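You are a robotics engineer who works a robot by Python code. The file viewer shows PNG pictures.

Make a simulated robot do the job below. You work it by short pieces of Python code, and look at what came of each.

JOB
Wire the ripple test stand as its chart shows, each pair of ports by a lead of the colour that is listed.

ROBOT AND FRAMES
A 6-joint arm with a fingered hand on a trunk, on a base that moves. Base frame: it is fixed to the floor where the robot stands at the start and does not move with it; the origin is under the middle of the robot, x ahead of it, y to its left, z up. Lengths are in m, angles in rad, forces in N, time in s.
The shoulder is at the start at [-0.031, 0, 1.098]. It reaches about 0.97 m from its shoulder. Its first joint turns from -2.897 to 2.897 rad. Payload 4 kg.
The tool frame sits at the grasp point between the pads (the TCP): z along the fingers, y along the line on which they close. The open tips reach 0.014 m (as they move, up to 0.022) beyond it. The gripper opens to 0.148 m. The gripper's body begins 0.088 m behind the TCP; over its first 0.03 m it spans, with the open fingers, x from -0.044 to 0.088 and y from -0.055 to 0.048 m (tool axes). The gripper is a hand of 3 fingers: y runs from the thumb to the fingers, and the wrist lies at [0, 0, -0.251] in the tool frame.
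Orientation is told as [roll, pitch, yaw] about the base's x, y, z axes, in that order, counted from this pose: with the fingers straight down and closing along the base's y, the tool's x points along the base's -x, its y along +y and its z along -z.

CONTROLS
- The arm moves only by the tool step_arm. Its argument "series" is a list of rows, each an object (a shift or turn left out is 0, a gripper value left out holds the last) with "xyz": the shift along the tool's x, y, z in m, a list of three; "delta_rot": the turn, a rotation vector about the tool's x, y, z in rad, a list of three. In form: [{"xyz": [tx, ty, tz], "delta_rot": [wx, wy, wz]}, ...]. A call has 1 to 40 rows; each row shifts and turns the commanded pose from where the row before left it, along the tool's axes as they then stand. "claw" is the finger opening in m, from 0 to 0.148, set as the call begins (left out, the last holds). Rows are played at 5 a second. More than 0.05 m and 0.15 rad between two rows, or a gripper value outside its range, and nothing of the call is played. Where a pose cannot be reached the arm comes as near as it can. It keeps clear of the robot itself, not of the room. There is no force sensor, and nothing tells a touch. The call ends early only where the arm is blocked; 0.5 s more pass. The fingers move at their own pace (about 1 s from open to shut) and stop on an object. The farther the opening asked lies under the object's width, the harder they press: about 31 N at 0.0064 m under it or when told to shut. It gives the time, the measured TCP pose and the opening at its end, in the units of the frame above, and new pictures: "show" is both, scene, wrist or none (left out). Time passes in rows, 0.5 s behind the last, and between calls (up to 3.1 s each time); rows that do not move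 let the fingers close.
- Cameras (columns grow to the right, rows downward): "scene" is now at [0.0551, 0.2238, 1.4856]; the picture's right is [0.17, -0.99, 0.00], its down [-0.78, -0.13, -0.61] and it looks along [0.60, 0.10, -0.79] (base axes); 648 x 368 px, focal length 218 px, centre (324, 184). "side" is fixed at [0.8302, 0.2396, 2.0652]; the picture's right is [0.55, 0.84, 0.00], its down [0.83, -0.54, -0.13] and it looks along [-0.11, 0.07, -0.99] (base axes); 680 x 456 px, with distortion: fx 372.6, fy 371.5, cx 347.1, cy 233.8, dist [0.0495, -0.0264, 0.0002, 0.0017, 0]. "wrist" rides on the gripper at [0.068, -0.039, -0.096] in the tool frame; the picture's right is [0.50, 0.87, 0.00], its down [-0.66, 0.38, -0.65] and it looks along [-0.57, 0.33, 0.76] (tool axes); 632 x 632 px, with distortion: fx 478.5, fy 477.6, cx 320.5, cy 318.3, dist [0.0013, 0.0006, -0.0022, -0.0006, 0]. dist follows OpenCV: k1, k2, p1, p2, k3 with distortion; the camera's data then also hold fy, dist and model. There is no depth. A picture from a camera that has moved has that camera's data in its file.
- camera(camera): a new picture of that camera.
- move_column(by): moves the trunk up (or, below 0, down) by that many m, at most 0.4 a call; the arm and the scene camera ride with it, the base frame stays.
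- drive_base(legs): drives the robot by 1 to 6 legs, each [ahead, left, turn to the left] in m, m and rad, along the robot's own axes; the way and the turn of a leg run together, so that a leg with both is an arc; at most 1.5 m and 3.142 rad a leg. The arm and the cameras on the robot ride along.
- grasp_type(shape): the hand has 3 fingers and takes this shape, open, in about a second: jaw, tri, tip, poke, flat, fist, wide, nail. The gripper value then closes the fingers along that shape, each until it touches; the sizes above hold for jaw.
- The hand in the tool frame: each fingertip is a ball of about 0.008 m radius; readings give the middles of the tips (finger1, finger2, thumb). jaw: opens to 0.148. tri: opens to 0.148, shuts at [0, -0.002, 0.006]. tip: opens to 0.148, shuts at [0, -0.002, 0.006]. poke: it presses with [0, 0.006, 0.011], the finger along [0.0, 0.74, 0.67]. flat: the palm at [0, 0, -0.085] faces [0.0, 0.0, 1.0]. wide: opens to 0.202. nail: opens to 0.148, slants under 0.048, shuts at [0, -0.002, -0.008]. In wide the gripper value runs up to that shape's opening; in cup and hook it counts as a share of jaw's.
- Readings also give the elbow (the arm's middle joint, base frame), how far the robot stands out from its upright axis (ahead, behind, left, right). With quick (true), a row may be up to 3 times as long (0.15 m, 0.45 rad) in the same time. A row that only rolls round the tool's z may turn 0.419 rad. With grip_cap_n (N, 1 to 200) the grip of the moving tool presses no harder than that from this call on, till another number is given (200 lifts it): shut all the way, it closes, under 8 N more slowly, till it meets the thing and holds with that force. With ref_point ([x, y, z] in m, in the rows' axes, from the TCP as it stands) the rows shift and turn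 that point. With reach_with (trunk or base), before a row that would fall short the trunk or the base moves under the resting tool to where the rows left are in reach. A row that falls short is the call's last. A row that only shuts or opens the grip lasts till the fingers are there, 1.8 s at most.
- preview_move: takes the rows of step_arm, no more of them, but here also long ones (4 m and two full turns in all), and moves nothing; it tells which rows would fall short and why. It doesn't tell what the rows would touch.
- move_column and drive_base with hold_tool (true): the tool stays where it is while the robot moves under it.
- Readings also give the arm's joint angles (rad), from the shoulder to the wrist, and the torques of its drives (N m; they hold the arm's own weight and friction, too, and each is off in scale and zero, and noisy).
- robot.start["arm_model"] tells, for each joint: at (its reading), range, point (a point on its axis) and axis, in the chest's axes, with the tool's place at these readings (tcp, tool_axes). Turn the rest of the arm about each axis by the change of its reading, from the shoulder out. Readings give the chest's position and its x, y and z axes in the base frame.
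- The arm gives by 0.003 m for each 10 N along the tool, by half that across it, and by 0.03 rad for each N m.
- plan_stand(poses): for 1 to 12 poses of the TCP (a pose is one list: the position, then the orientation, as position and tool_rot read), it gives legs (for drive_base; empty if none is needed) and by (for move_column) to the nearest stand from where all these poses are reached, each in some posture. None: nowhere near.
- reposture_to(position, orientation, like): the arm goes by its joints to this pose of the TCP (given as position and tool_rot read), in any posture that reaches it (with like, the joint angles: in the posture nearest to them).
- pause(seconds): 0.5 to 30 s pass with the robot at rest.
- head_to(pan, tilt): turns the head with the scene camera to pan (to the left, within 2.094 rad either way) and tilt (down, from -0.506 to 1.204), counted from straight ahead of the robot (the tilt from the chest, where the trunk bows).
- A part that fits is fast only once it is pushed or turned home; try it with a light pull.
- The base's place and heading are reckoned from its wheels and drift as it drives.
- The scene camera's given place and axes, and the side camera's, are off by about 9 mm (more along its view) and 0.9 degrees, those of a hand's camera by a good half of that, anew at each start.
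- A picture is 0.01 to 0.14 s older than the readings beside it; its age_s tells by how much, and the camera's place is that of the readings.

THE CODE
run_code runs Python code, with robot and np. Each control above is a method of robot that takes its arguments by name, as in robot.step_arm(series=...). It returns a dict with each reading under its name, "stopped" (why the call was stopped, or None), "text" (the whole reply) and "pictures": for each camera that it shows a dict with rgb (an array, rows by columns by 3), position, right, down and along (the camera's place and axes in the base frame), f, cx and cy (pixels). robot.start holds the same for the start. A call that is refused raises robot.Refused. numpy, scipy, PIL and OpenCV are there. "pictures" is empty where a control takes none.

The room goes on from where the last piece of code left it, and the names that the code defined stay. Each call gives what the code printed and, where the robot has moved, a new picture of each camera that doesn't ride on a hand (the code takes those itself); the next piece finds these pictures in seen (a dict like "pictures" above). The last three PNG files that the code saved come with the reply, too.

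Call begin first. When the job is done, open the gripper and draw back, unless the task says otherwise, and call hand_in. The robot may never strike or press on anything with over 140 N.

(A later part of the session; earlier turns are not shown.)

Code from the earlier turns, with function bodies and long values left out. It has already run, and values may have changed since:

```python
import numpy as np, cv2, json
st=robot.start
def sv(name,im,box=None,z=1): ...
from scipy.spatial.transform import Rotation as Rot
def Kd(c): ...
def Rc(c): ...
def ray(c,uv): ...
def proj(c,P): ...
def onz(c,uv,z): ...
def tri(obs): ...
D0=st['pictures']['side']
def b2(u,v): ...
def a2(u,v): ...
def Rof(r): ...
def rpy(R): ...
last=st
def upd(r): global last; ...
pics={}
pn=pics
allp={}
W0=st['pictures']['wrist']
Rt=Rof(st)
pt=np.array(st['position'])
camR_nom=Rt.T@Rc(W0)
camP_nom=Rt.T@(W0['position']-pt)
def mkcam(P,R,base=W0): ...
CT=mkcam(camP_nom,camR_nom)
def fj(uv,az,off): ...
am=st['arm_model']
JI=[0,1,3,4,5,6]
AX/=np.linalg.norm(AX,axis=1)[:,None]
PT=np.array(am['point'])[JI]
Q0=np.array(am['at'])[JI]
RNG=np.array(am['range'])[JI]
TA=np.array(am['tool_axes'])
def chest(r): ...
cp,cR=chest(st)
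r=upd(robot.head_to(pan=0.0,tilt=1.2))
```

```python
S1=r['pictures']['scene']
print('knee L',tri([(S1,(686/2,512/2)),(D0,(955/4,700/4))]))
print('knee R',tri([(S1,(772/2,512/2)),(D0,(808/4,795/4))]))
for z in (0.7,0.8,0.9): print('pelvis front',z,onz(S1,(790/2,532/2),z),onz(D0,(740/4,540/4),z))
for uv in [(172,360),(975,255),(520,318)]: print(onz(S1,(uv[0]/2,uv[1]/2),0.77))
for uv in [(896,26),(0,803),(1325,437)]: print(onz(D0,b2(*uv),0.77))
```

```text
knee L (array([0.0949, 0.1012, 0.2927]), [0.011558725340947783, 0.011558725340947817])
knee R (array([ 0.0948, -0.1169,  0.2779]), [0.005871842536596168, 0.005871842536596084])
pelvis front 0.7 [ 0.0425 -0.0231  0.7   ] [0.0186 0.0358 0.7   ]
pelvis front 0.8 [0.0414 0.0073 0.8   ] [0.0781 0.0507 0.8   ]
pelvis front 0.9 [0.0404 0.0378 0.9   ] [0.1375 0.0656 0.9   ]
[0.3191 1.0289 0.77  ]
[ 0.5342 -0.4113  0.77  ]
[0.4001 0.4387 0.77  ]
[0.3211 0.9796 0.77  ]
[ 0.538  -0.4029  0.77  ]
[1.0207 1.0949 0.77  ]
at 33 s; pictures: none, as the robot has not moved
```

```python
r=upd(robot.grasp_type(shape='tri'))
r=upd(robot.drive_base(legs=[[0,0,0.152],[0.215,0.24,0]]))
print(r['text'])
r=upd(robot.head_to(pan=-0.1,tilt=0.6))
sv('a.png',r['pictures']['scene'],z=2.5)
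```

```text
clock: 37.1
position: [0.4892, 0.4016, 1.1232]
tool_rot: [0.0, 0.0, 0.152]
opening: 0.1473
shape: tri
fingertips: [[0.0712, 0.0411, 0.006], [-0.0713, 0.0413, 0.006], [0.0002, -0.0824, 0.0057]]
joint angles: [-0.257, -0.14, 0.0, 1.955, -0.042, 1.178, -1.3]
joint torques: [-0.45, -9.09, 1.1, -6.74, -0.02, -0.04, -0.16]
elbow: [0.1846, 0.266, 1.4734]
trunk travel left (down, up): [-0.25, 0.067]
robot x, y, heading: [0.1693, 0.2681, 0.156]
stands out: [0.417, 0.293, 0.334, 0.26]
chest position: [0.1108, 0.2591, 1.1031]
chest axes: [[0.9767, 0.1501, -0.1536], [-0.1518, 0.9884, 0.0005], [0.1519, 0.0228, 0.9881]]
head pan, tilt: [0.0, 1.201]
at 38 s; pictures: scene, side, a.png
```

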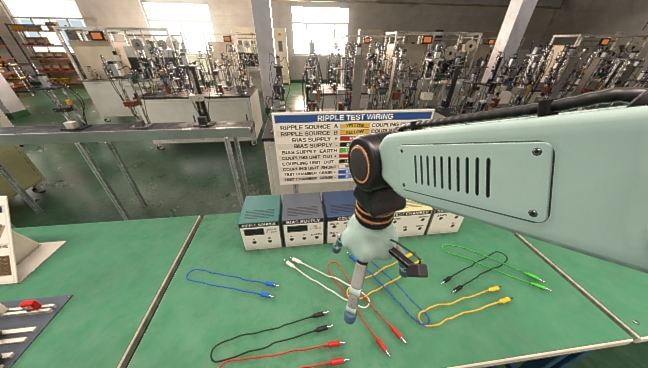

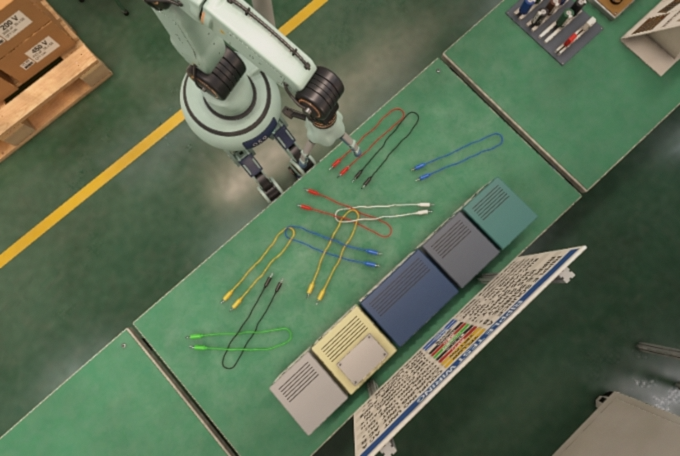

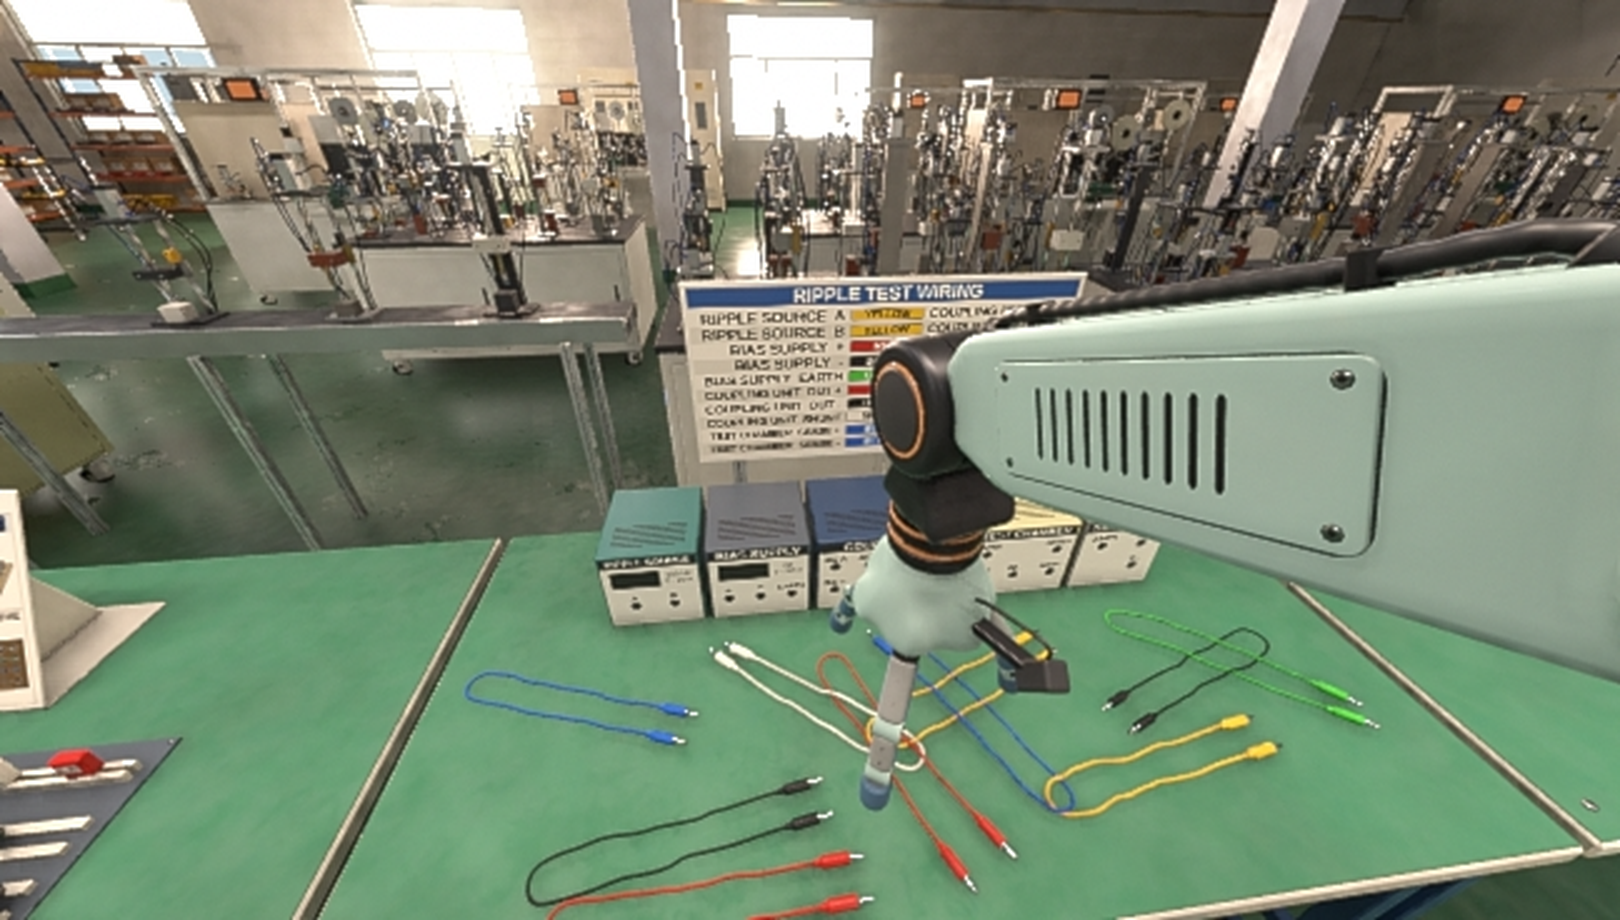

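```python
lib=r'''
def rv(v): return Rot.from_rotvec(v).as_matrix()
def Rz(a): return rv([0,0,a])
def Ry(a): return rv([0,a,0])
def Rx(a): return rv([a,0,0])
def unit(v): v=np.array(v,float);return v/np.linalg.norm(v)
def _rod(a,t):
    K=np.array([[0,-a[2],a[1]],[a[2],0,-a[0]],[-a[1],a[0],0]]);return np.eye(3)+np.sin(t)*K+(1-np.cos(t))*K@K
# work frame W: P_base = WR@P_w + WT
def toW(P): return (np.array(P)-WT)@WR
def toB(P): return np.array(P)@WR.T+WT
def pose(r=None):
    r=r or last
    return toW(r['position']),WR.T@Rof(r)
def qof(r=None): return np.array((r or last)['joint angles'])[JI]
def chestW(r=None):
    p,R=chest(r or last);return toW(p),WR.T@R
TCP0=np.array(am['tcp']);TR0=Rot.from_matrix(TA.T).as_matrix()
def fk(q,ch=None,full=False):
    p,R=ch or chestW()
    ax=[];pt=[]
    for i in range(6):
        ax.append(R@AX[i]);pt.append(p+R@PT[i])
        M=_rod(AX[i],q[i]-Q0[i]);p=p+R@(PT[i]-M@PT[i]);R=R@M
    P=p+R@TCP0;R=R@TR0
    return (P,R,np.array(ax),np.array(pt)) if full else (P,R)
def ik(P,R,q,ch=None,it=40):
    q=np.array(q,float);ch=ch or chestW()
    for k in range(it):
        p,r,ax,pt=fk(q,ch,True)
        e=np.r_[P-p,0.3*Rot.from_matrix(R@r.T).as_rotvec()]
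        if np.linalg.norm(e)<2e-5: return q,True
        J=np.vstack([np.cross(ax,p-pt).T,0.3*ax.T])
        d=np.linalg.solve(J.T@J+1e-6*np.eye(6),J.T@e)
        m=np.abs(d).max()
        q+=d*min(1,0.4/m)
    return q,False
def wrap(a): return (a+np.pi)%(2*np.pi)-np.pi
def margin(q): return float(min((q-RNG[:,0]).min(),(RNG[:,1]-q).min()))
def iks(P,R,ch=None):
    ch=ch or chestW();out=[]
    w=ch[1].T@(P-0.251*R[:,2]-ch[0])-[0.03,0,0];a=-np.arctan2(w[1],w[0])
    for s in ([a,0.6,1.5,0,1,0],[a,0.6,1.5,1.5,1,0],[a,0.6,1.5,-1.5,1,0],[a,0.6,1.5,0,-1,0]):
        q,ok=ik(P,R,s,ch,80)
        if ok:
            q=wrap(q);q2=q.copy();q2[3]+=np.pi;q2[4]=2*J6Z-q2[4];q2[5]+=np.pi;q2=wrap(q2)
            q2,_=ik(P,R,q2,ch)
            return sorted([q,q2],key=lambda x:x[4])
    return []
J6Z=0.0
def handpts(op=0.012):
    rt=0.008+op/2;pts=[]
    for az in np.radians([30,150,-90]):
        e=np.array([np.cos(az),np.sin(az),0])
        for rr,z,rad in [(rt,0.006,0.008),(0.02+rt*0.62,-0.017,0.009),(0.037+rt*0.5,-0.044,0.010),(0.04,-0.09,0.012)]:
            pts.append([*(e*rr+[0,0,z]),rad])
    pts+=[[0,0,-0.12,0.05],[0,0,-0.17,0.045],[0,0,-0.21,0.055],[0,0,-0.251,0.065],[0.074,-0.043,-0.104,0.024]]
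    return np.array(pts)
def sdbox(p,lo,hi):
    d=np.maximum(np.array(lo)-p,p-np.array(hi));return np.linalg.norm(np.maximum(d,0),axis=-1)+np.minimum(d.max(-1),0)
def clear(P,R,q=None,op=0.012,ch=None):
    H=handpts(op);X=P+H[:,:3]@R.T;rad=H[:,3]
    if q is not None:
        _,_,ax,pt=fk(q,ch,True)
        F=np.array([pt[2]+(pt[4]-pt[2])*t for t in (0,.25,.5,.75)]);X=np.vstack([X,F]);rad=np.r_[rad,[0.07]*4]
    d={'table':sdbox(X,[UE,-2,ZT-0.04],[1.2,2.5,ZT])-rad,'box':sdbox(X,[UP,VB[0],ZT],[UP+0.18,VB[1],ZT+HB])-rad,'chart':sdbox(X,[UP+0.19,-0.2,ZT],[UP+0.3,0.65,1.45])-rad}
    return {k:round(float(v.min()),4) for k,v in d.items()}
def interp(P0,R0_,P1,R1,ds,da):
    w=Rot.from_matrix(R0_.T@R1).as_rotvec()
    n=int(max(1,np.ceil(np.linalg.norm(P1-P0)/ds),np.ceil(np.linalg.norm(w)/da)))
    return [(P0+(P1-P0)*k/n,R0_@rv(w*k/n)) for k in range(1,n+1)]
def check(path,op=0.012,verbose=False):
    q=qof();ch=chestW();mm=9;dq=0;cl={};qs=[]
    for P,R in path:
        q2,ok=ik(P,R,q,ch)
        if not ok: return dict(ok=False,why='ik',at=P)
        dq=max(dq,np.abs(q2-q).max());q=q2;mm=min(mm,margin(q));qs.append(q)
        for k,v in clear(P,R,q,op,ch).items(): cl[k]=min(cl.get(k,9),v)
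    return dict(ok=True,margin=round(mm,3),dq=round(float(dq),3),q=q.round(2),sing=round(float(min(abs(x[4]) for x in qs)),2),**cl)
CMD=None
def sync():
    global CMD
    CMD=pose()
def play(path,show='none',**kw):
    global CMD
    P,R=CMD;rows=[]
    for P1,R1 in path:
        rows.append({'xyz':(R.T@(P1-P)).tolist(),'delta_rot':Rot.from_matrix(R.T@R1).as_rotvec().tolist()});P,R=P1,R1
    for i in range(0,len(rows),40):
        r=upd(robot.step_arm(series=rows[i:i+40],show=show if i+40>=len(rows) else 'none',**kw))
        if r['stopped']:
            sync();raise RuntimeError('stopped '+str(r['stopped'])+r['text'][:300])
    CMD=(P,R);return r
def err():
    p,R=pose();return (p-CMD[0])*1000,Rot.from_matrix(R@CMD[1].T).as_rotvec()*1000
def opn(): return max(0.012,last['opening'])
def go(P=None,R=None,ds=0.03,da=0.1,show='none',minc=0.004,hold=1,**kw):
    P=CMD[0] if P is None else np.array(P,float);R=CMD[1] if R is None else R
    path=interp(*CMD,P,R,ds,da)
    c=check(path,max(opn(),kw.get('claw',0)))
    if not c['ok'] or c['margin']<0.02 or c['dq']>0.45 or min(c['table'],c['box'],c['chart'])<minc: raise RuntimeError('unsafe '+str(c))
    return play(path+[path[-1]]*hold,show,**kw)
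def jpath(q1,step=0.09):
    q0,_=ik(*CMD,qof());n=int(np.ceil(np.abs(q1-q0).max()/step))+1;ch=chestW()
    while True:
        path=[fk(q0+(q1-q0)*k/n,ch) for k in range(1,n+1)];pp=[CMD]+path
        if all(np.linalg.norm(a[0]-b[0])<0.04 and Rot.from_matrix(a[1].T@b[1]).magnitude()<0.13 for a,b in zip(pp,pp[1:])): return path
        n+=2
def goj(P,R,sgn=None,show='none',minc=0.02,dry=False,**kw):
    q0=qof();sgn=sgn or np.sign(q0[4])
    s=iks(np.array(P,float),R)
    if not s: raise RuntimeError('no ik')
    q1=s[0] if sgn<0 else s[1]
    path=jpath(q1);path[-1]=(np.array(P,float),R)
    c=check(path,max(opn(),kw.get('claw',0)))
    if dry: return c
    if not c['ok'] or c['margin']<0.02 or c['dq']>0.45 or min(c['table'],c['box'],c['chart'])<minc: raise RuntimeError('unsafe '+str(c))
    return play(path+[path[-1]],show,**kw)
def grip(c,n=3,show='none',**kw): return play([CMD]*n,show,claw=c,**kw)
def wcam(r=None):
    P,R=pose(r);return mkcam(P+R@camP,R@camR)
def snap():
    r=upd(robot.camera(camera='wrist'));c=wcam();c['rgb']=r['pictures']['wrist']['rgb'];c['pose']=pose();c['tips']=np.array(last['fingertips']);return c
def camW(c):
    d=dict(c);d['position']=toW(c['position'])
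    for k in('right','down','along'): d[k]=WR.T@np.array(c[k])
    return d
def look(target,dirn,dist,roll=0.0):
    # tool pose with the wrist camera looking at target; roll 0: picture upside down (finger2 on top)
    z=unit(dirn);y=np.array([0,0,1.]) if abs(z[2])<0.97 else np.array([1.,0,0]);y=unit(y-z*(y@z));x=np.cross(y,z)
    C=np.array([x,y,z]).T@Rz(roll);R=C@camR.T
    return np.array(target)-z*dist-R@camP,R
'''
open('lib.py','w').write(lib);exec(lib)
WR=Rz(0.155);WT=np.zeros(3)
UE=0.47;UP=0.92;ZT=0.77;HB=0.16;VB=(-0.27,0.71)
camP=np.array([0.068,-0.039,-0.096]);camR=Rot.from_matrix(camR_nom).as_matrix()
r=upd(robot.camera(camera='wrist'));print(list(r.keys()))
sync();print(CMD,fk(qof()),chestW())
print(iks(*CMD))
_,_,ax,pt=fk([0,0,1,0,0,0],full=True);print(ax)
sv('a.png',r['pictures']['wrist'],z=1.5)
```

```text
['stopped', 'text', 'taken', 'pictures']
Traceback (most recent call last):
  File "code9", line 140, in <module>
    sync();print(CMD,fk(qof()),chestW())
    ~~~~^^
KeyError: 'position'
at 38 s; pictures: none, as the robot has not moved
```

```python
print(r['text'],r['taken'])
def upd(r):
    global last
    if 'position' in r: last=r
    if r.get('stopped'): print('STOPPED:',r['stopped'])
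    return r
r=upd(robot.step_arm(series=[{}],show='wrist'))
print(r['text'])
sync();print(CMD,fk(qof()),chestW())
print(iks(*CMD))
_,_,ax,pt=fk([0,0,1,0,0,0],full=True);print(ax)
w=r['pictures']['wrist'];print(Rof(r).T@(w['position']-r['position']),(Rof(r).T@Rc(w)).T)
sv('a.png',r['pictures']['wrist'],z=1.5)
```

```text
taken 
clock: 38.7
position: [0.4906, 0.4032, 1.1244]
tool_rot: [0.0, 0.0, 0.152]
opening: 0.1473
shape: tri
fingertips: [[0.0712, 0.0411, 0.006], [-0.0713, 0.0413, 0.006], [0.0002, -0.0824, 0.0057]]
joint angles: [-0.257, -0.14, 0.0, 1.955, -0.042, 1.178, -1.3]
joint torques: [-0.59, -9.38, 0.63, -6.98, -0.07, 0.05, -0.14]
elbow: [0.1846, 0.266, 1.4734]
joints allow a turn about the tool's z of: [4.189, -1.571]
trunk travel left (down, up): [-0.25, 0.067]
robot x, y, heading: [0.1695, 0.2685, 0.156]
stands out: [0.418, 0.293, 0.343, 0.26]
chest position: [0.1115, 0.2602, 1.1035]
chest axes: [[0.9766, 0.15, -0.1542], [-0.1518, 0.9884, 0.0], [0.1524, 0.0234, 0.988]]
head pan, tilt: [-0.098, 0.599]
(array([0.547 , 0.3226, 1.1244]), array([[-1.   ,  0.003,  0.   ],
       [ 0.003,  1.   ,  0.   ],
       [ 0.   ,  0.   , -1.   ]])) (array([0.5461, 0.3228, 1.1245]), array([[-1.    ,  0.0032, -0.0008],
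       [ 0.0032,  1.    ,  0.0001],
       [ 0.0008,  0.0001, -1.    ]])) (array([0.1503, 0.2399, 1.1035]), array([[ 0.988 ,  0.0026,  0.1542],
       [-0.0026,  1.    , -0.0004],
       [-0.1542,  0.    ,  0.988 ]]))
[array([-0.2558, -0.1384,  1.9531,  3.0995, -1.1773,  1.8402]), array([-0.2561, -0.1383,  1.9533, -0.0422,  1.1772, -1.301 ])]
[[-0.1542  0.0004 -0.988 ]
 [ 0.0025  1.      0.    ]
 [ 0.0025  1.      0.    ]
 [ 0.9147 -0.0023  0.4042]
 [ 0.0025  1.     -0.0001]
 [ 0.9147 -0.0023  0.4042]]
[ 0.0666 -0.04   -0.0966] [[ 0.4994  0.8664  0.0001]
 [-0.656   0.3782 -0.6531]
 [-0.566   0.3261  0.7572]]
at 39 s; pictures: scene, side, a.png
```

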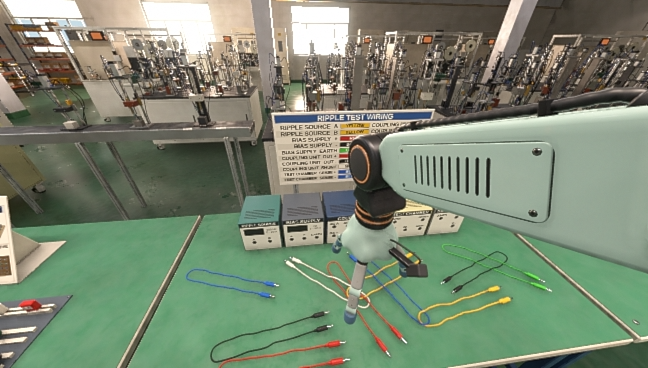

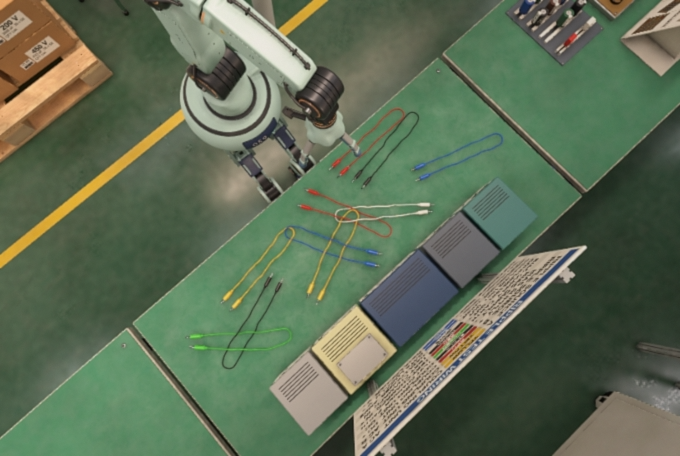

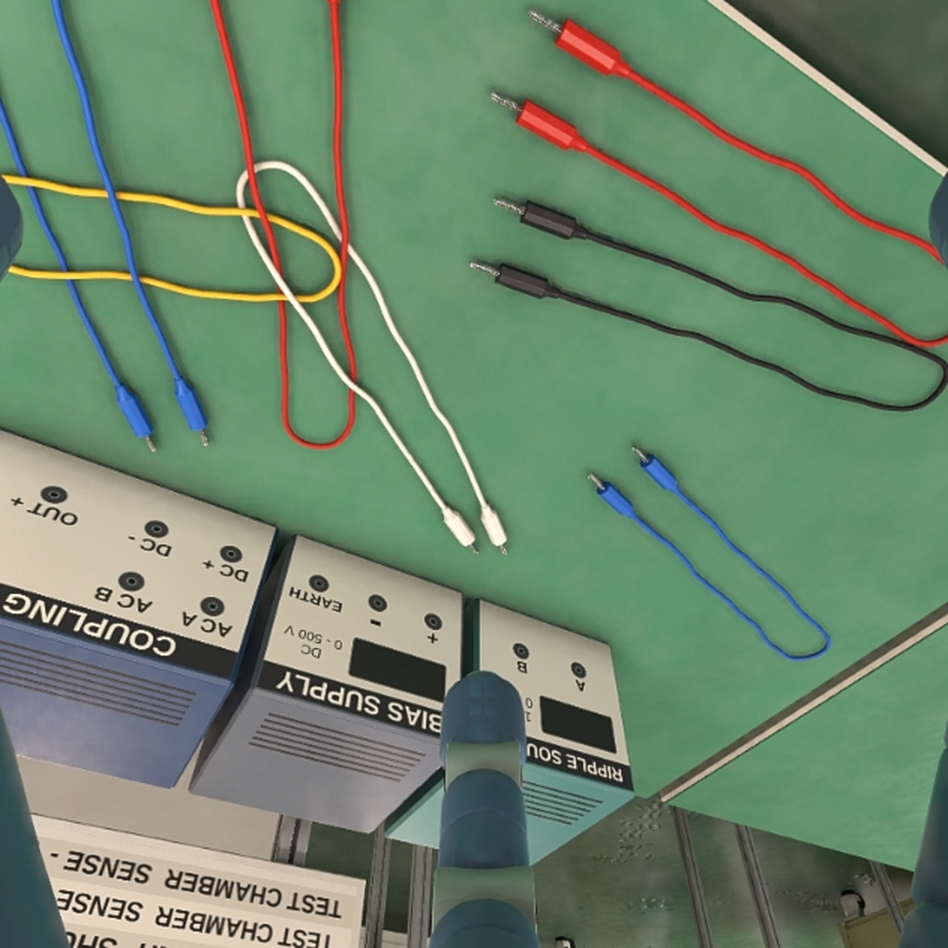

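```python
P,R=look([1.15,0.22,1.12],[1,0,-0.1],0.5,roll=np.radians(60))
print(P,R,iks(P,R))
for ro in (0,60,90,120,180,-60):
    P,R=look([1.15,0.22,1.12],[1,0,-0.15],0.5,roll=np.radians(ro))
    print(ro,P,R[:,2],[q.round(2) for q in iks(P,R)])
```

```text
[0.7755 0.2227 1.1553] [[-0.5515  0.4203  0.7205]
 [ 0.8182  0.1044  0.5654]
 [ 0.1625  0.9013 -0.4015]] [array([ 0.388 ,  0.1689,  1.9372, -1.5592, -0.9567,  1.1925]), array([ 0.3879,  0.169 ,  1.9368,  1.5822,  0.9567, -1.9486])]
0 [0.7775 0.2195 1.1724] [ 0.6515 -0.0012 -0.7586] [array([ 0.05,  0.02,  1.8 , -3.06, -0.47,  1.99]), array([ 0.05,  0.02,  1.8 ,  0.08,  0.47, -1.15])]
60 [0.7777 0.2227 1.1737] [ 0.6999  0.5654 -0.4365] [array([ 0.39,  0.15,  1.88, -1.66, -0.95,  1.35]), array([ 0.39,  0.15,  1.88,  1.48,  0.95, -1.79])]
90 [0.778  0.2234 1.1753] [ 0.7483  0.6536 -0.1134] [array([ 0.43,  0.26,  1.98, -1.29, -1.24,  1.38]), array([ 0.43,  0.26,  1.98,  1.85,  1.24, -1.77])]
120 [0.7782 0.2232 1.1771] [0.7968 0.5666 0.2099] [array([ 0.38,  0.38,  2.08, -0.94, -1.53,  1.5 ]), array([ 0.38,  0.38,  2.08,  2.2 ,  1.53, -1.64])]
180 [0.7786 0.2205 1.1792] [0.8454 0.0012 0.5341] [array([ 0.05,  0.51,  2.21, -0.04, -1.87,  2.12]), array([ 0.05,  0.51,  2.21,  3.1 ,  1.87, -1.02])]
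-60 [0.7779 0.2168 1.1745] [ 0.7002 -0.5666 -0.4344] [array([-0.3 ,  0.11,  1.92,  1.62, -0.87,  2.85]), array([-0.3 ,  0.11,  1.92, -1.52,  0.87, -0.29])]
at 39 s; pictures: none, as the robot has not moved
```

```python
views=[]
def snap(r=None):
    if r is None or 'wrist' not in r.get('pictures',{}): r=upd(robot.camera(camera='wrist'))
    w=r['pictures']['wrist']
    c=mkcam(CMD[0]+CMD[1]@camP,CMD[1]@camR);c['rgb']=w['rgb'];c['pose']=pose();c['cmd']=CMD;c['tips']=np.array(last['fingertips'])
    cw=camW(w);c['given']=(cw['position'],Rc(cw));c['fk']=fk(qof());c['q']=qof();c['ch']=chestW()
    return c
CMD=(np.array([0.5465,0.3227,1.1243]),CMD[1])
P,R=look([1.15,0.22,1.12],[1,0,-0.15],0.5,roll=0)
r=go(P,R,show='wrist');print(err(),last['chest position'],qof())
c=snap(r);views.append(c)
sv('a.png',c['rgb'][::-1,::-1],z=2)
```

```text
(array([ 1.2269, -1.6358, -0.8175]), array([ 3.5627, -2.294 , -4.2881])) [0.1112, 0.2603, 1.1034] [ 0.051  0.017  1.796  0.087  0.464 -1.154]
at 41 s; pictures: scene, side, a.png
```

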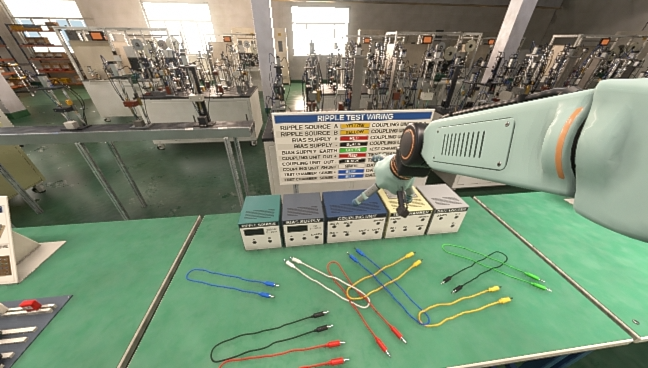

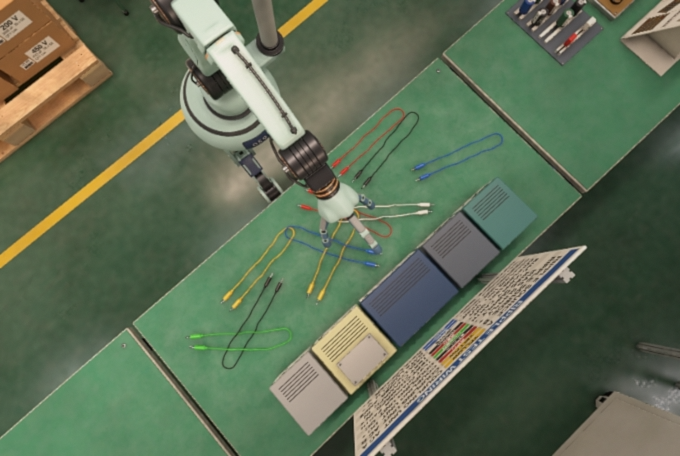

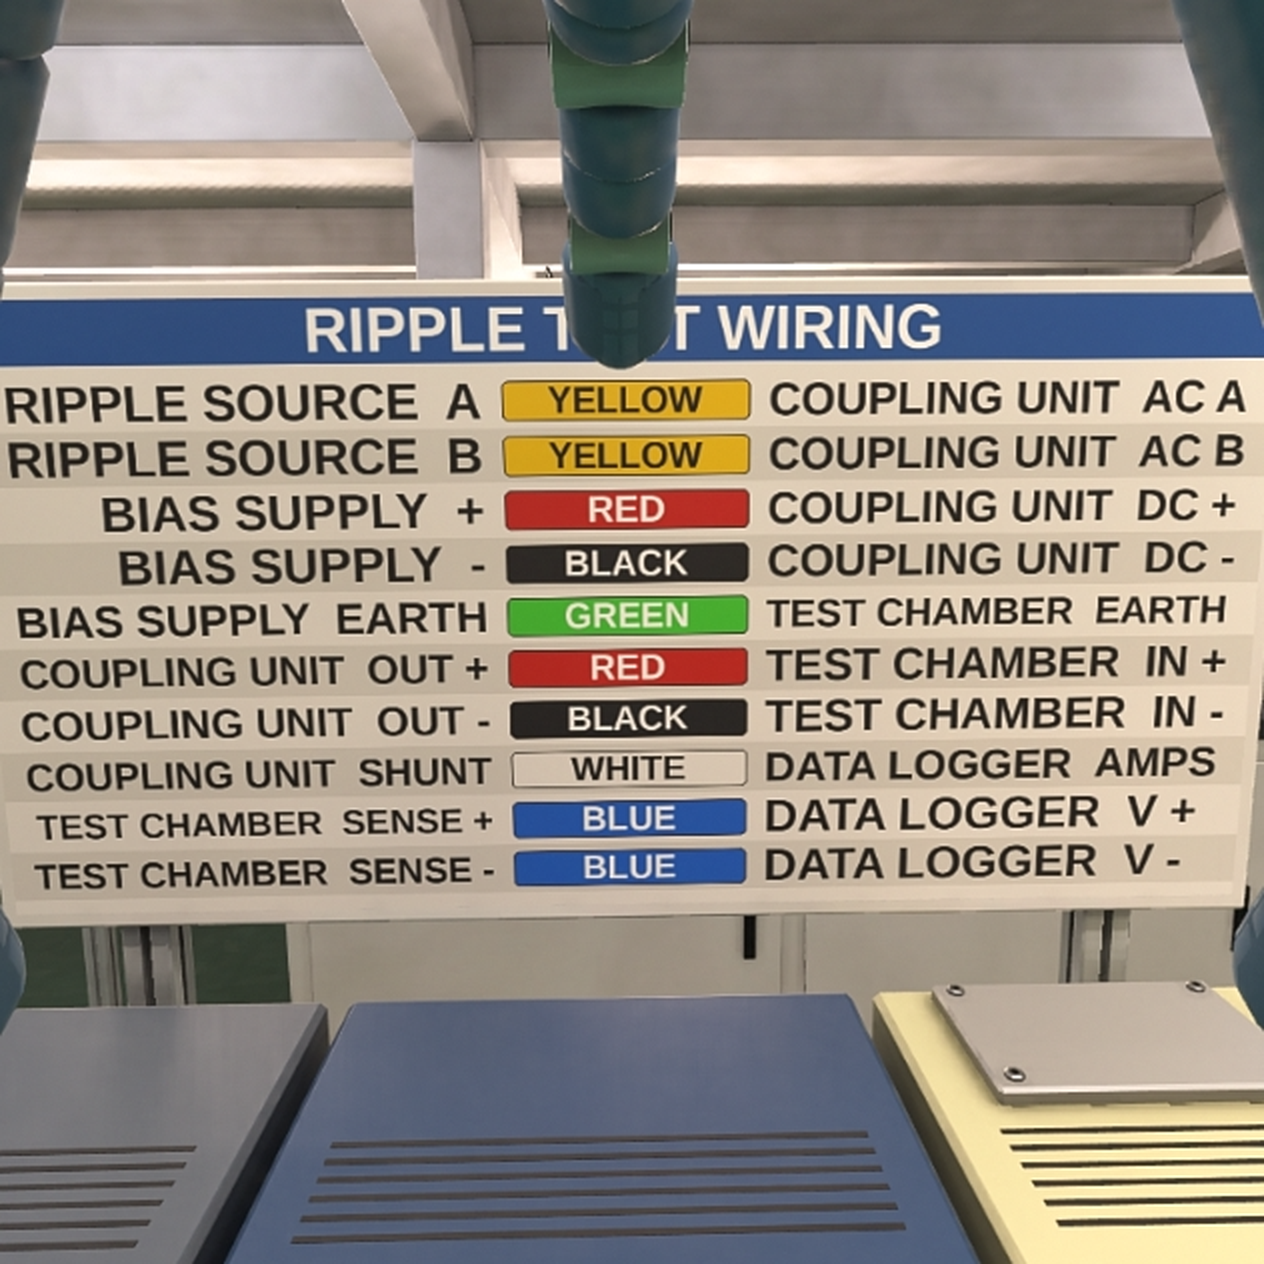

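```python
views=[]
specs=[([0.92,0.56,0.85],[1,0.25,-0.55],0.32,0),([0.92,0.40,0.85],[1,0.0,-0.55],0.32,0),([0.92,0.2,0.85],[1,0,-0.55],0.32,0),([0.92,0.0,0.85],[1,0,-0.55],0.32,0),([0.92,-0.13,0.85],[1,-0.25,-0.55],0.32,0),([0.92,0.05,0.85],[1,-0.6,-0.6],0.38,0)]
go([0.72,0.22,1.05],look(*specs[2][:3])[1])
for t,d,ds,ro in specs:
    P,R=look(t,d,ds,np.radians(ro))
    r=go(P,R,show='wrist',minc=0.02,hold=2);views.append(snap(r));print(err(),last['chest position'],qof())
sv('a.png',np.vstack([np.hstack([v['rgb'][::-1,::-1] for v in views[i:i+3]]) for i in (0,3)]))
```

```text
(array([-2.3763,  3.331 , -0.5088]), array([ 2.9148,  0.4966, -0.9664])) [0.1115, 0.26, 1.1035] [-0.511  0.527  1.623 -0.33   0.522 -0.538]
(array([-0.1705,  1.4646, -0.7184]), array([-1.7302, -0.6005, -1.371 ])) [0.1115, 0.2602, 1.1035] [-0.342  0.424  1.785 -0.368  0.476 -0.415]
(array([-1.1715, -1.2107, -0.6184]), array([-1.7302, -0.6005, -1.371 ])) [0.1115, 0.2601, 1.1035] [ 0.086  0.361  1.885  0.105  0.389 -1.22 ]
(array([ 0.7205, -2.2125, -1.3184]), array([ 0.3738,  2.8007, -0.3687])) [0.1114, 0.2605, 1.1035] [ 0.478  0.501  1.66   0.431  0.564 -1.843]
(array([-0.9695, -1.1666, -2.6088]), array([ 4.9652,  1.1412, -5.0129])) [0.1115, 0.2605, 1.1035] [ 0.581  0.592  1.51   0.367  0.59  -1.632]
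(array([ 0.1037, -0.0055, -1.9342]), array([-2.0413, -4.6497, -0.66  ])) [0.1116, 0.2601, 1.1035] [ 0.051  0.293  1.932 -0.408  0.449 -0.213]
at 54 s; pictures: scene, side, a.png
```

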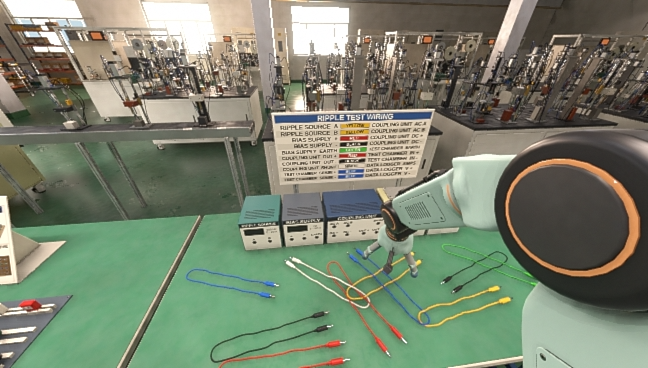

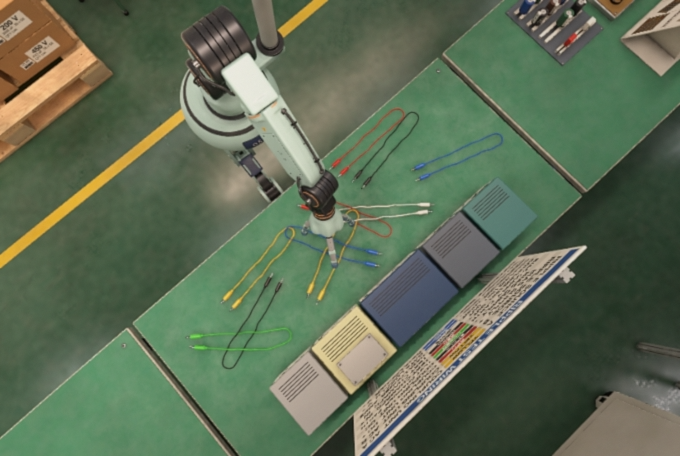

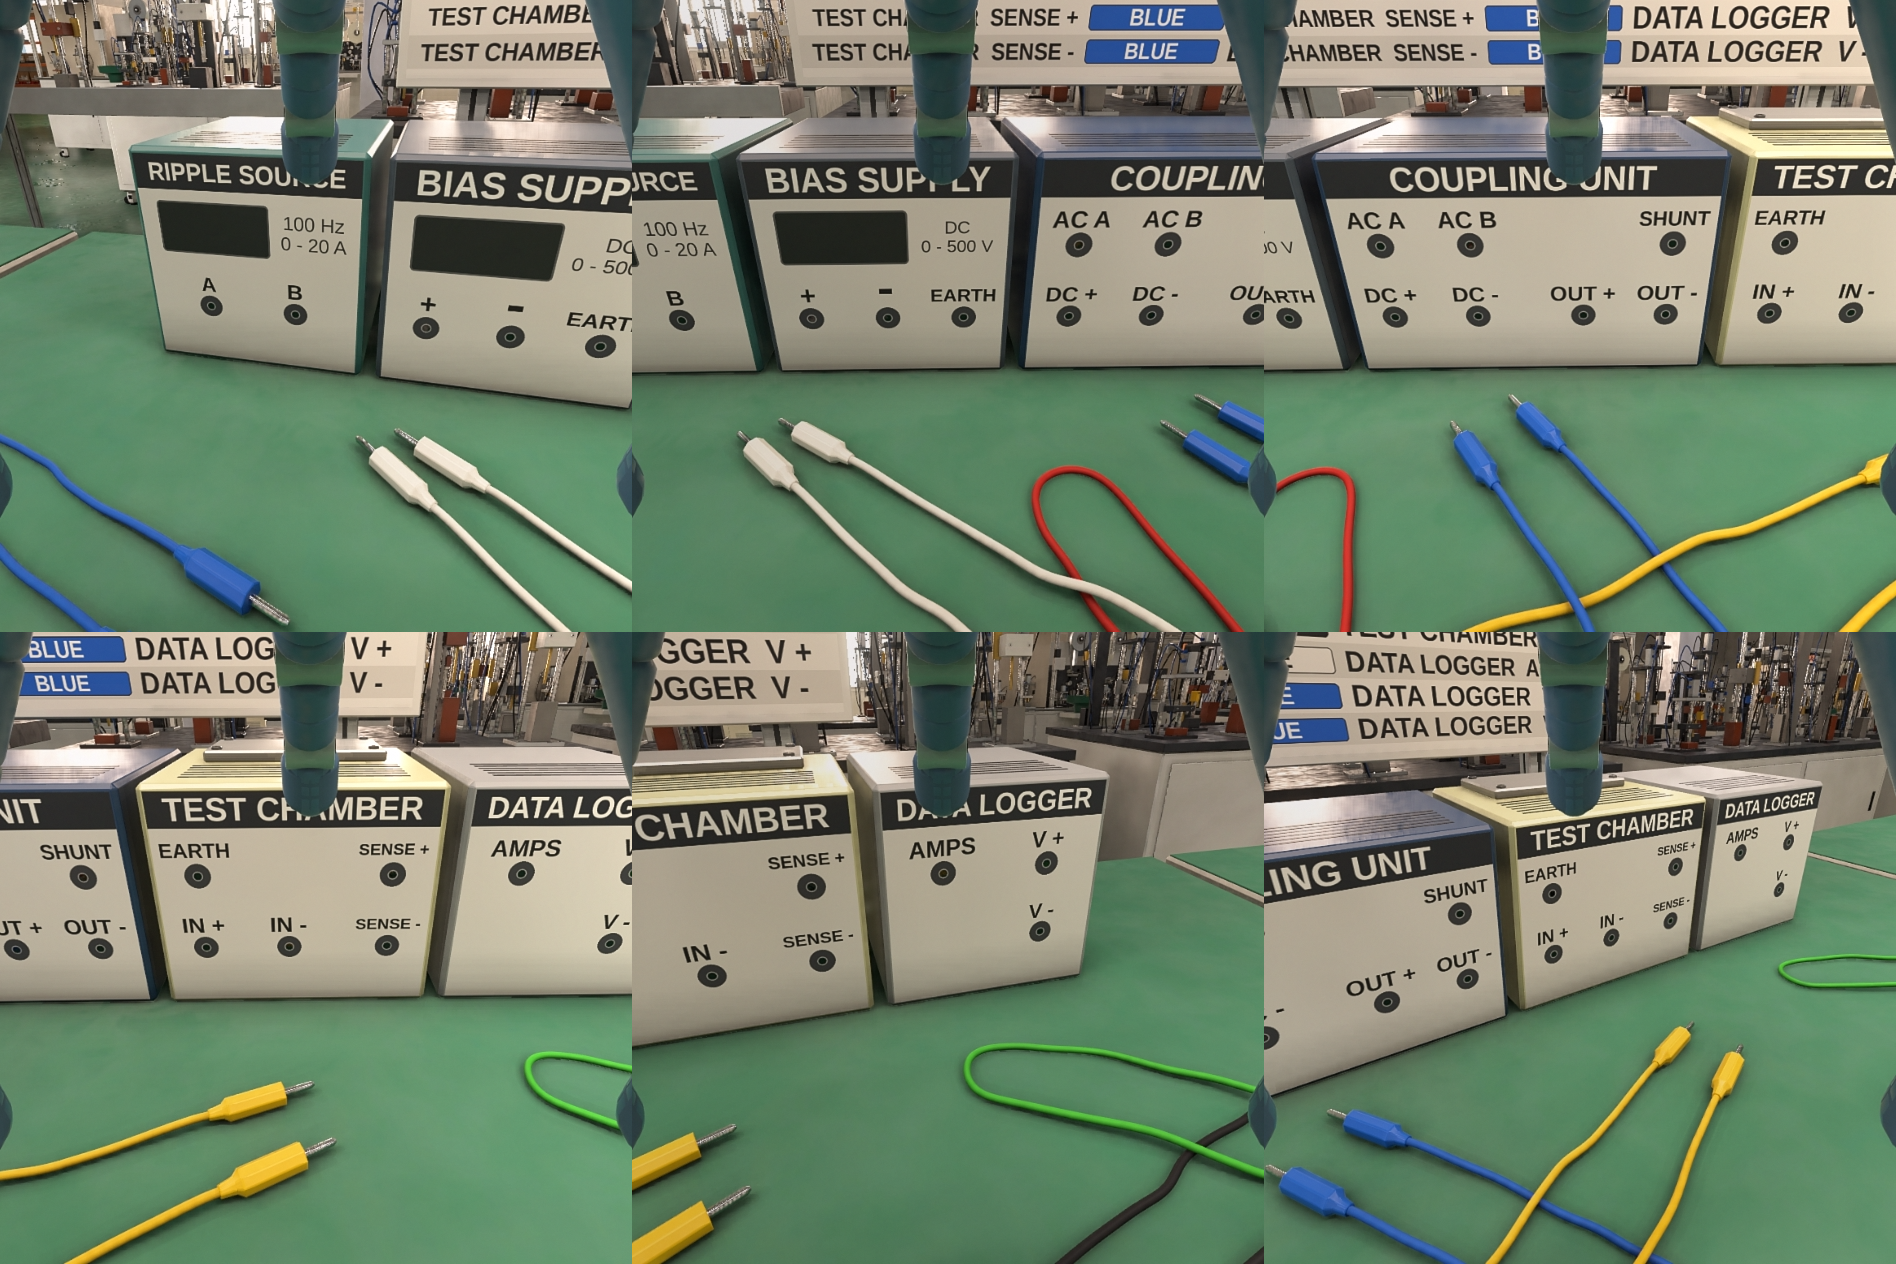

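```python
def discs(rgb,amin=60,amax=9000):
    g=cv2.cvtColor(rgb.astype(np.uint8),cv2.COLOR_RGB2GRAY).astype(np.float32)
    bg=cv2.morphologyEx(g,cv2.MORPH_CLOSE,cv2.getStructuringElement(cv2.MORPH_ELLIPSE,(71,71)))
    m=((g<0.68*bg)&(bg>95)).astype(np.uint8)
    cs,_=cv2.findContours(m,cv2.RETR_LIST,cv2.CHAIN_APPROX_NONE);out=[]
    for c in cs:
        a=cv2.contourArea(c)
        if a<amin or a>amax or len(c)<12: continue
        (x,y),(w,h),an=cv2.fitEllipse(c)
        if abs(a/(np.pi*w*h/4)-1)>0.04 or min(w,h)/max(w,h)<0.35: continue
        t=np.linspace(0,2*np.pi,48,endpoint=False);A=np.radians(an)
        E=np.array([[np.cos(A),-np.sin(A)],[np.sin(A),np.cos(A)]])@np.array([np.cos(t)*w/2,np.sin(t)*h/2])
        s=np.linspace(0.72,1.35,40)
        X=(x+E[0][:,None]*s).astype(np.float32);Y=(y+E[1][:,None]*s).astype(np.float32)
        if X.min()<0 or Y.min()<0 or X.max()>631 or Y.max()>631: continue
        pr=cv2.remap(g,X,Y,cv2.INTER_LINEAR)
        lo=np.median(pr[:,:4]);hi=np.median(pr[:,-6:])
        if hi<1.7*lo: continue
        th=(lo+hi)/2;pts=[]
        for i in range(48):
            k=np.argmax(pr[i]>th)
            if k==0 or pr[i,-6:].mean()<0.85*hi and pr[i].max()<0.88*hi: continue
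            f=(th-pr[i,k-1])/(pr[i,k]-pr[i,k-1]);ss=s[k-1]+f*(s[1]-s[0]);pts.append((x+E[0][i]*ss,y+E[1][i]*ss))
        if len(pts)<36: continue
        (x,y),(w,h),an=cv2.fitEllipse(np.array(pts,np.float32))
        out.append((x,y,max(w,h),min(w,h),np.array(pts)))
    return out
def onu(c,uv,u):
    o,v=ray(c,uv); return o+v*(u-o[0])/v[0]
for v in views:
    v['d']=discs(v['rgb'])
    print([tuple(np.round([*onu(v,d[:2],0.92)[1:],d[2]],3).tolist()) for d in v['d']])
```

```text
[(0.589, 0.939, 12.888), (0.632, 0.847, 23.522), (0.571, 0.848, 24.173), (0.485, 0.849, 26.411), (0.434, 0.85, 28.586), (0.384, 0.851, 31.231)]
[(0.281, 0.939, 17.803), (0.382, 0.898, 12.645), (0.316, 0.898, 27.676), (0.261, 0.899, 28.483), (0.207, 0.865, 18.022), (0.261, 0.849, 25.668), (0.316, 0.848, 25.115), (0.437, 0.846, 24.433), (0.386, 0.847, 24.346), (0.488, 0.846, 25.148), (0.576, 0.845, 26.745)]
[(0.118, 1.019, 23.972), (0.118, 1.004, 22.729), (0.286, 0.939, 17.552), (0.07, 0.9, 27.975), (0.139, 0.899, 26.724), (0.321, 0.898, 28.427), (0.265, 0.898, 26.952), (0.154, 0.865, 16.336), (0.211, 0.865, 15.797), (0.016, 0.851, 25.966), (0.07, 0.85, 25.367), (0.139, 0.849, 24.4), (0.194, 0.849, 24.224), (0.265, 0.848, 24.644), (0.321, 0.847, 25.742), (0.392, 0.846, 26.881)]
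[(0.034, 1.02, 23.551), (0.034, 1.005, 22.237), (-0.169, 0.941, 16.184), (-0.13, 0.901, 28.123), (-0.051, 0.9, 26.637), (0.07, 0.899, 27.183), (0.141, 0.898, 28.748), (0.156, 0.864, 17.744), (-0.199, 0.852, 26.617), (-0.051, 0.85, 24.377), (0.014, 0.849, 23.968), (0.07, 0.848, 24.79), (0.141, 0.848, 25.885)]
[(-0.169, 0.941, 14.694), (-0.199, 0.902, 25.313), (-0.13, 0.901, 25.909), (-0.051, 0.899, 28.641), (-0.2, 0.852, 23.066), (-0.051, 0.849, 26.275), (0.014, 0.848, 29.154)]
[(0.132, 1.041, 20.164), (0.127, 1.026, 20.854), (0.127, 1.011, 19.704), (-0.194, 0.899, 16.885), (-0.127, 0.899, 17.873), (-0.049, 0.898, 19.214), (-0.195, 0.85, 15.727), (0.07, 0.898, 21.957), (0.139, 0.897, 24.676), (-0.049, 0.848, 18.063), (0.015, 0.848, 19.183), (0.069, 0.847, 20.636), (0.154, 0.863, 16.004), (0.139, 0.847, 23.337), (0.211, 0.862, 18.249), (0.195, 0.846, 26.718)]
at 54 s; pictures: none, as the robot has not moved
```

```python
def Rg(psi,phi,roll=0):
    z=np.array([np.cos(phi)*np.cos(psi),np.cos(phi)*np.sin(psi),-np.sin(phi)]);t=np.array([np.sin(phi)*np.cos(psi),np.sin(phi)*np.sin(psi),np.cos(phi)])
    return np.array([t,np.cross(z,t),z]).T@Rz(np.radians(-30)+roll)
D=np.radians
for v in (0.63,0.45,0.25,0.05,-0.2):
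    for z in (0.85,0.9):
        print(v,z,[q.round(2) for q in iks(np.array([0.88,v,z]),Rg(0,D(35)))][:1])
print(goj([0.78,0.2,0.97],Rg(0,D(35)),sgn=-1,dry=True))
```

```text
0.63 0.85 [array([-0.66,  1.04,  1.19,  1.41, -0.59,  0.  ])]
0.63 0.9 [array([-0.67,  0.95,  1.23,  1.5 , -0.59, -0.1 ])]
0.45 0.85 [array([-0.4 ,  0.84,  1.64,  0.74, -0.54,  0.57])]
0.45 0.9 [array([-0.4 ,  0.74,  1.67,  0.84, -0.49,  0.46])]
0.25 0.85 [array([-0.02,  0.77,  1.81,  0.04, -0.55,  1.02])]
0.25 0.9 [array([-0.02,  0.65,  1.84,  0.04, -0.47,  1.02])]
0.05 0.85 [array([ 0.36,  0.83,  1.67, -0.66, -0.54,  1.47])]
0.05 0.9 [array([ 0.36,  0.72,  1.7 , -0.75, -0.49,  1.57])]
-0.2 0.85 [array([ 0.71,  1.14,  0.99, -1.6 , -0.63,  2.29])]
-0.2 0.9 [array([ 0.72,  1.04,  1.03, -1.67, -0.64,  2.37])]
{'ok': True, 'margin': 0.371, 'dq': 0.103, 'q': array([ 0.1 ,  0.35,  2.19, -0.18, -0.52,  1.16]), 'sing': 0.0, 'table': 0.1195, 'box': 0.1071, 'chart': 0.269}
at 54 s; pictures: none, as the robot has not moved
```

```python
def repost(P,R,sgn,minc=0.03):
    global CMD
    P=np.array(P,float);s=iks(P,R);q1=s[0] if sgn<0 else s[1]
    assert margin(q1)>0.03,q1
    q0=qof();cl={}
    for k in np.linspace(0,1,25):
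        q=q0+(q1-q0)*k
        for kk,v in clear(*fk(q),q,opn()).items(): cl[kk]=min(cl.get(kk,9),v)
    assert min(cl.values())>minc,cl
    like=[q1[0],q1[1],0.0,*q1[2:]]
    r=upd(robot.reposture_to(position=toB(P).tolist(),orientation=rpy(WR@R).tolist(),like=[float(x) for x in like]))
    CMD=(P,R);return r
go(CMD[0]+[0,0,0.04])
r=repost([0.78,0.2,0.99],Rg(0,D(35)),-1)
print(r['text'],err())
for p,psi,phi,ro in [([0.81,0.58,0.90],0,35,0),([0.82,0.42,0.88],10,35,0),([0.82,0.27,0.89],0,35,-40),([0.80,0.15,0.90],20,35,0),([0.82,0.03,0.88],0,35,0),([0.81,-0.14,0.89],0,35,20),([0.76,0.0,0.93],0,25,-50)]:
    r=go(p,Rg(D(psi),D(phi),D(ro)),show='wrist',minc=0.02,hold=2);views.append(snap(r));print(err(),last['chest position'],qof())
sv('a.png',np.vstack([np.hstack([v['rgb'] for v in views[i:i+3]]) for i in (6,9)]))
```

```text
clock: 57.0
position: [0.7395, 0.3192, 0.9906]
tool_rot: [0.618, 0.795, -2.202]
opening: 0.1473
shape: tri
fingertips: [[0.0712, 0.0411, 0.006], [-0.0713, 0.0413, 0.006], [0.0002, -0.0824, 0.0057]]
joint angles: [0.099, 0.297, 0.0, 2.192, -0.201, -0.471, 1.189]
joint torques: [1.06, -15.02, 0.73, -5.25, -0.03, -0.66, -0.06]
elbow: [0.3378, 0.2823, 1.4193]
trunk travel left (down, up): [-0.25, 0.067]
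robot x, y, heading: [0.1695, 0.2685, 0.156]
stands out: [0.632, 0.293, 0.343, 0.26]
chest position: [0.1115, 0.2602, 1.1035]
chest axes: [[0.9766, 0.15, -0.1542], [-0.1518, 0.9884, 0.0], [0.1524, 0.0234, 0.988]]
head pan, tilt: [-0.098, 0.599] (array([-0.0873,  1.2092,  0.6   ]), array([ 5.5382, -3.4314, -2.5834]))
(array([-0.665 , -0.7003, -1.1   ]), array([ 5.044 , -3.9262, -2.295 ])) [0.1115, 0.26, 1.1035] [-0.674  0.768  1.642  1.182 -0.649  0.291]
(array([-1.443 ,  0.6743, -0.1   ]), array([ 4.8322, -2.4123,  0.1716])) [0.1114, 0.2605, 1.1034] [-0.319  0.656  1.958  0.251 -0.597  0.88 ]
(array([ 0.6498, -0.4606,  0.    ]), array([ 0.5083,  2.2567, -2.7198])) [0.1115, 0.2604, 1.1034] [-0.072  0.597  2.042  0.11  -0.609  0.291]
(array([-1.7537,  0.7742, -0.4   ]), array([-1.4537, -1.5717, -6.2003])) [0.1115, 0.2605, 1.1035] [ 0.351  0.602  1.988 -0.991 -0.726  1.499]
(array([-1.6758,  0.5331,  1.2   ]), array([0.1522, 3.9294, 6.8269])) [0.1115, 0.2603, 1.1035] [ 0.445  0.691  1.876 -0.731 -0.627  1.463]
(array([ 1.0957, -0.0966,  1.8   ]), array([0.4511, 0.7244, 4.2254])) [0.1115, 0.2605, 1.1035] [ 0.724  0.836  1.525 -1.299 -0.67   2.25 ]
(array([ 0.3771, -0.8979,  0.8   ]), array([0.2209, 3.5203, 3.7399])) [0.1115, 0.2602, 1.1035] [ 0.59   0.604  2.079 -0.742 -0.923  0.492]
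at 72 s; pictures: scene, side, a.png
```

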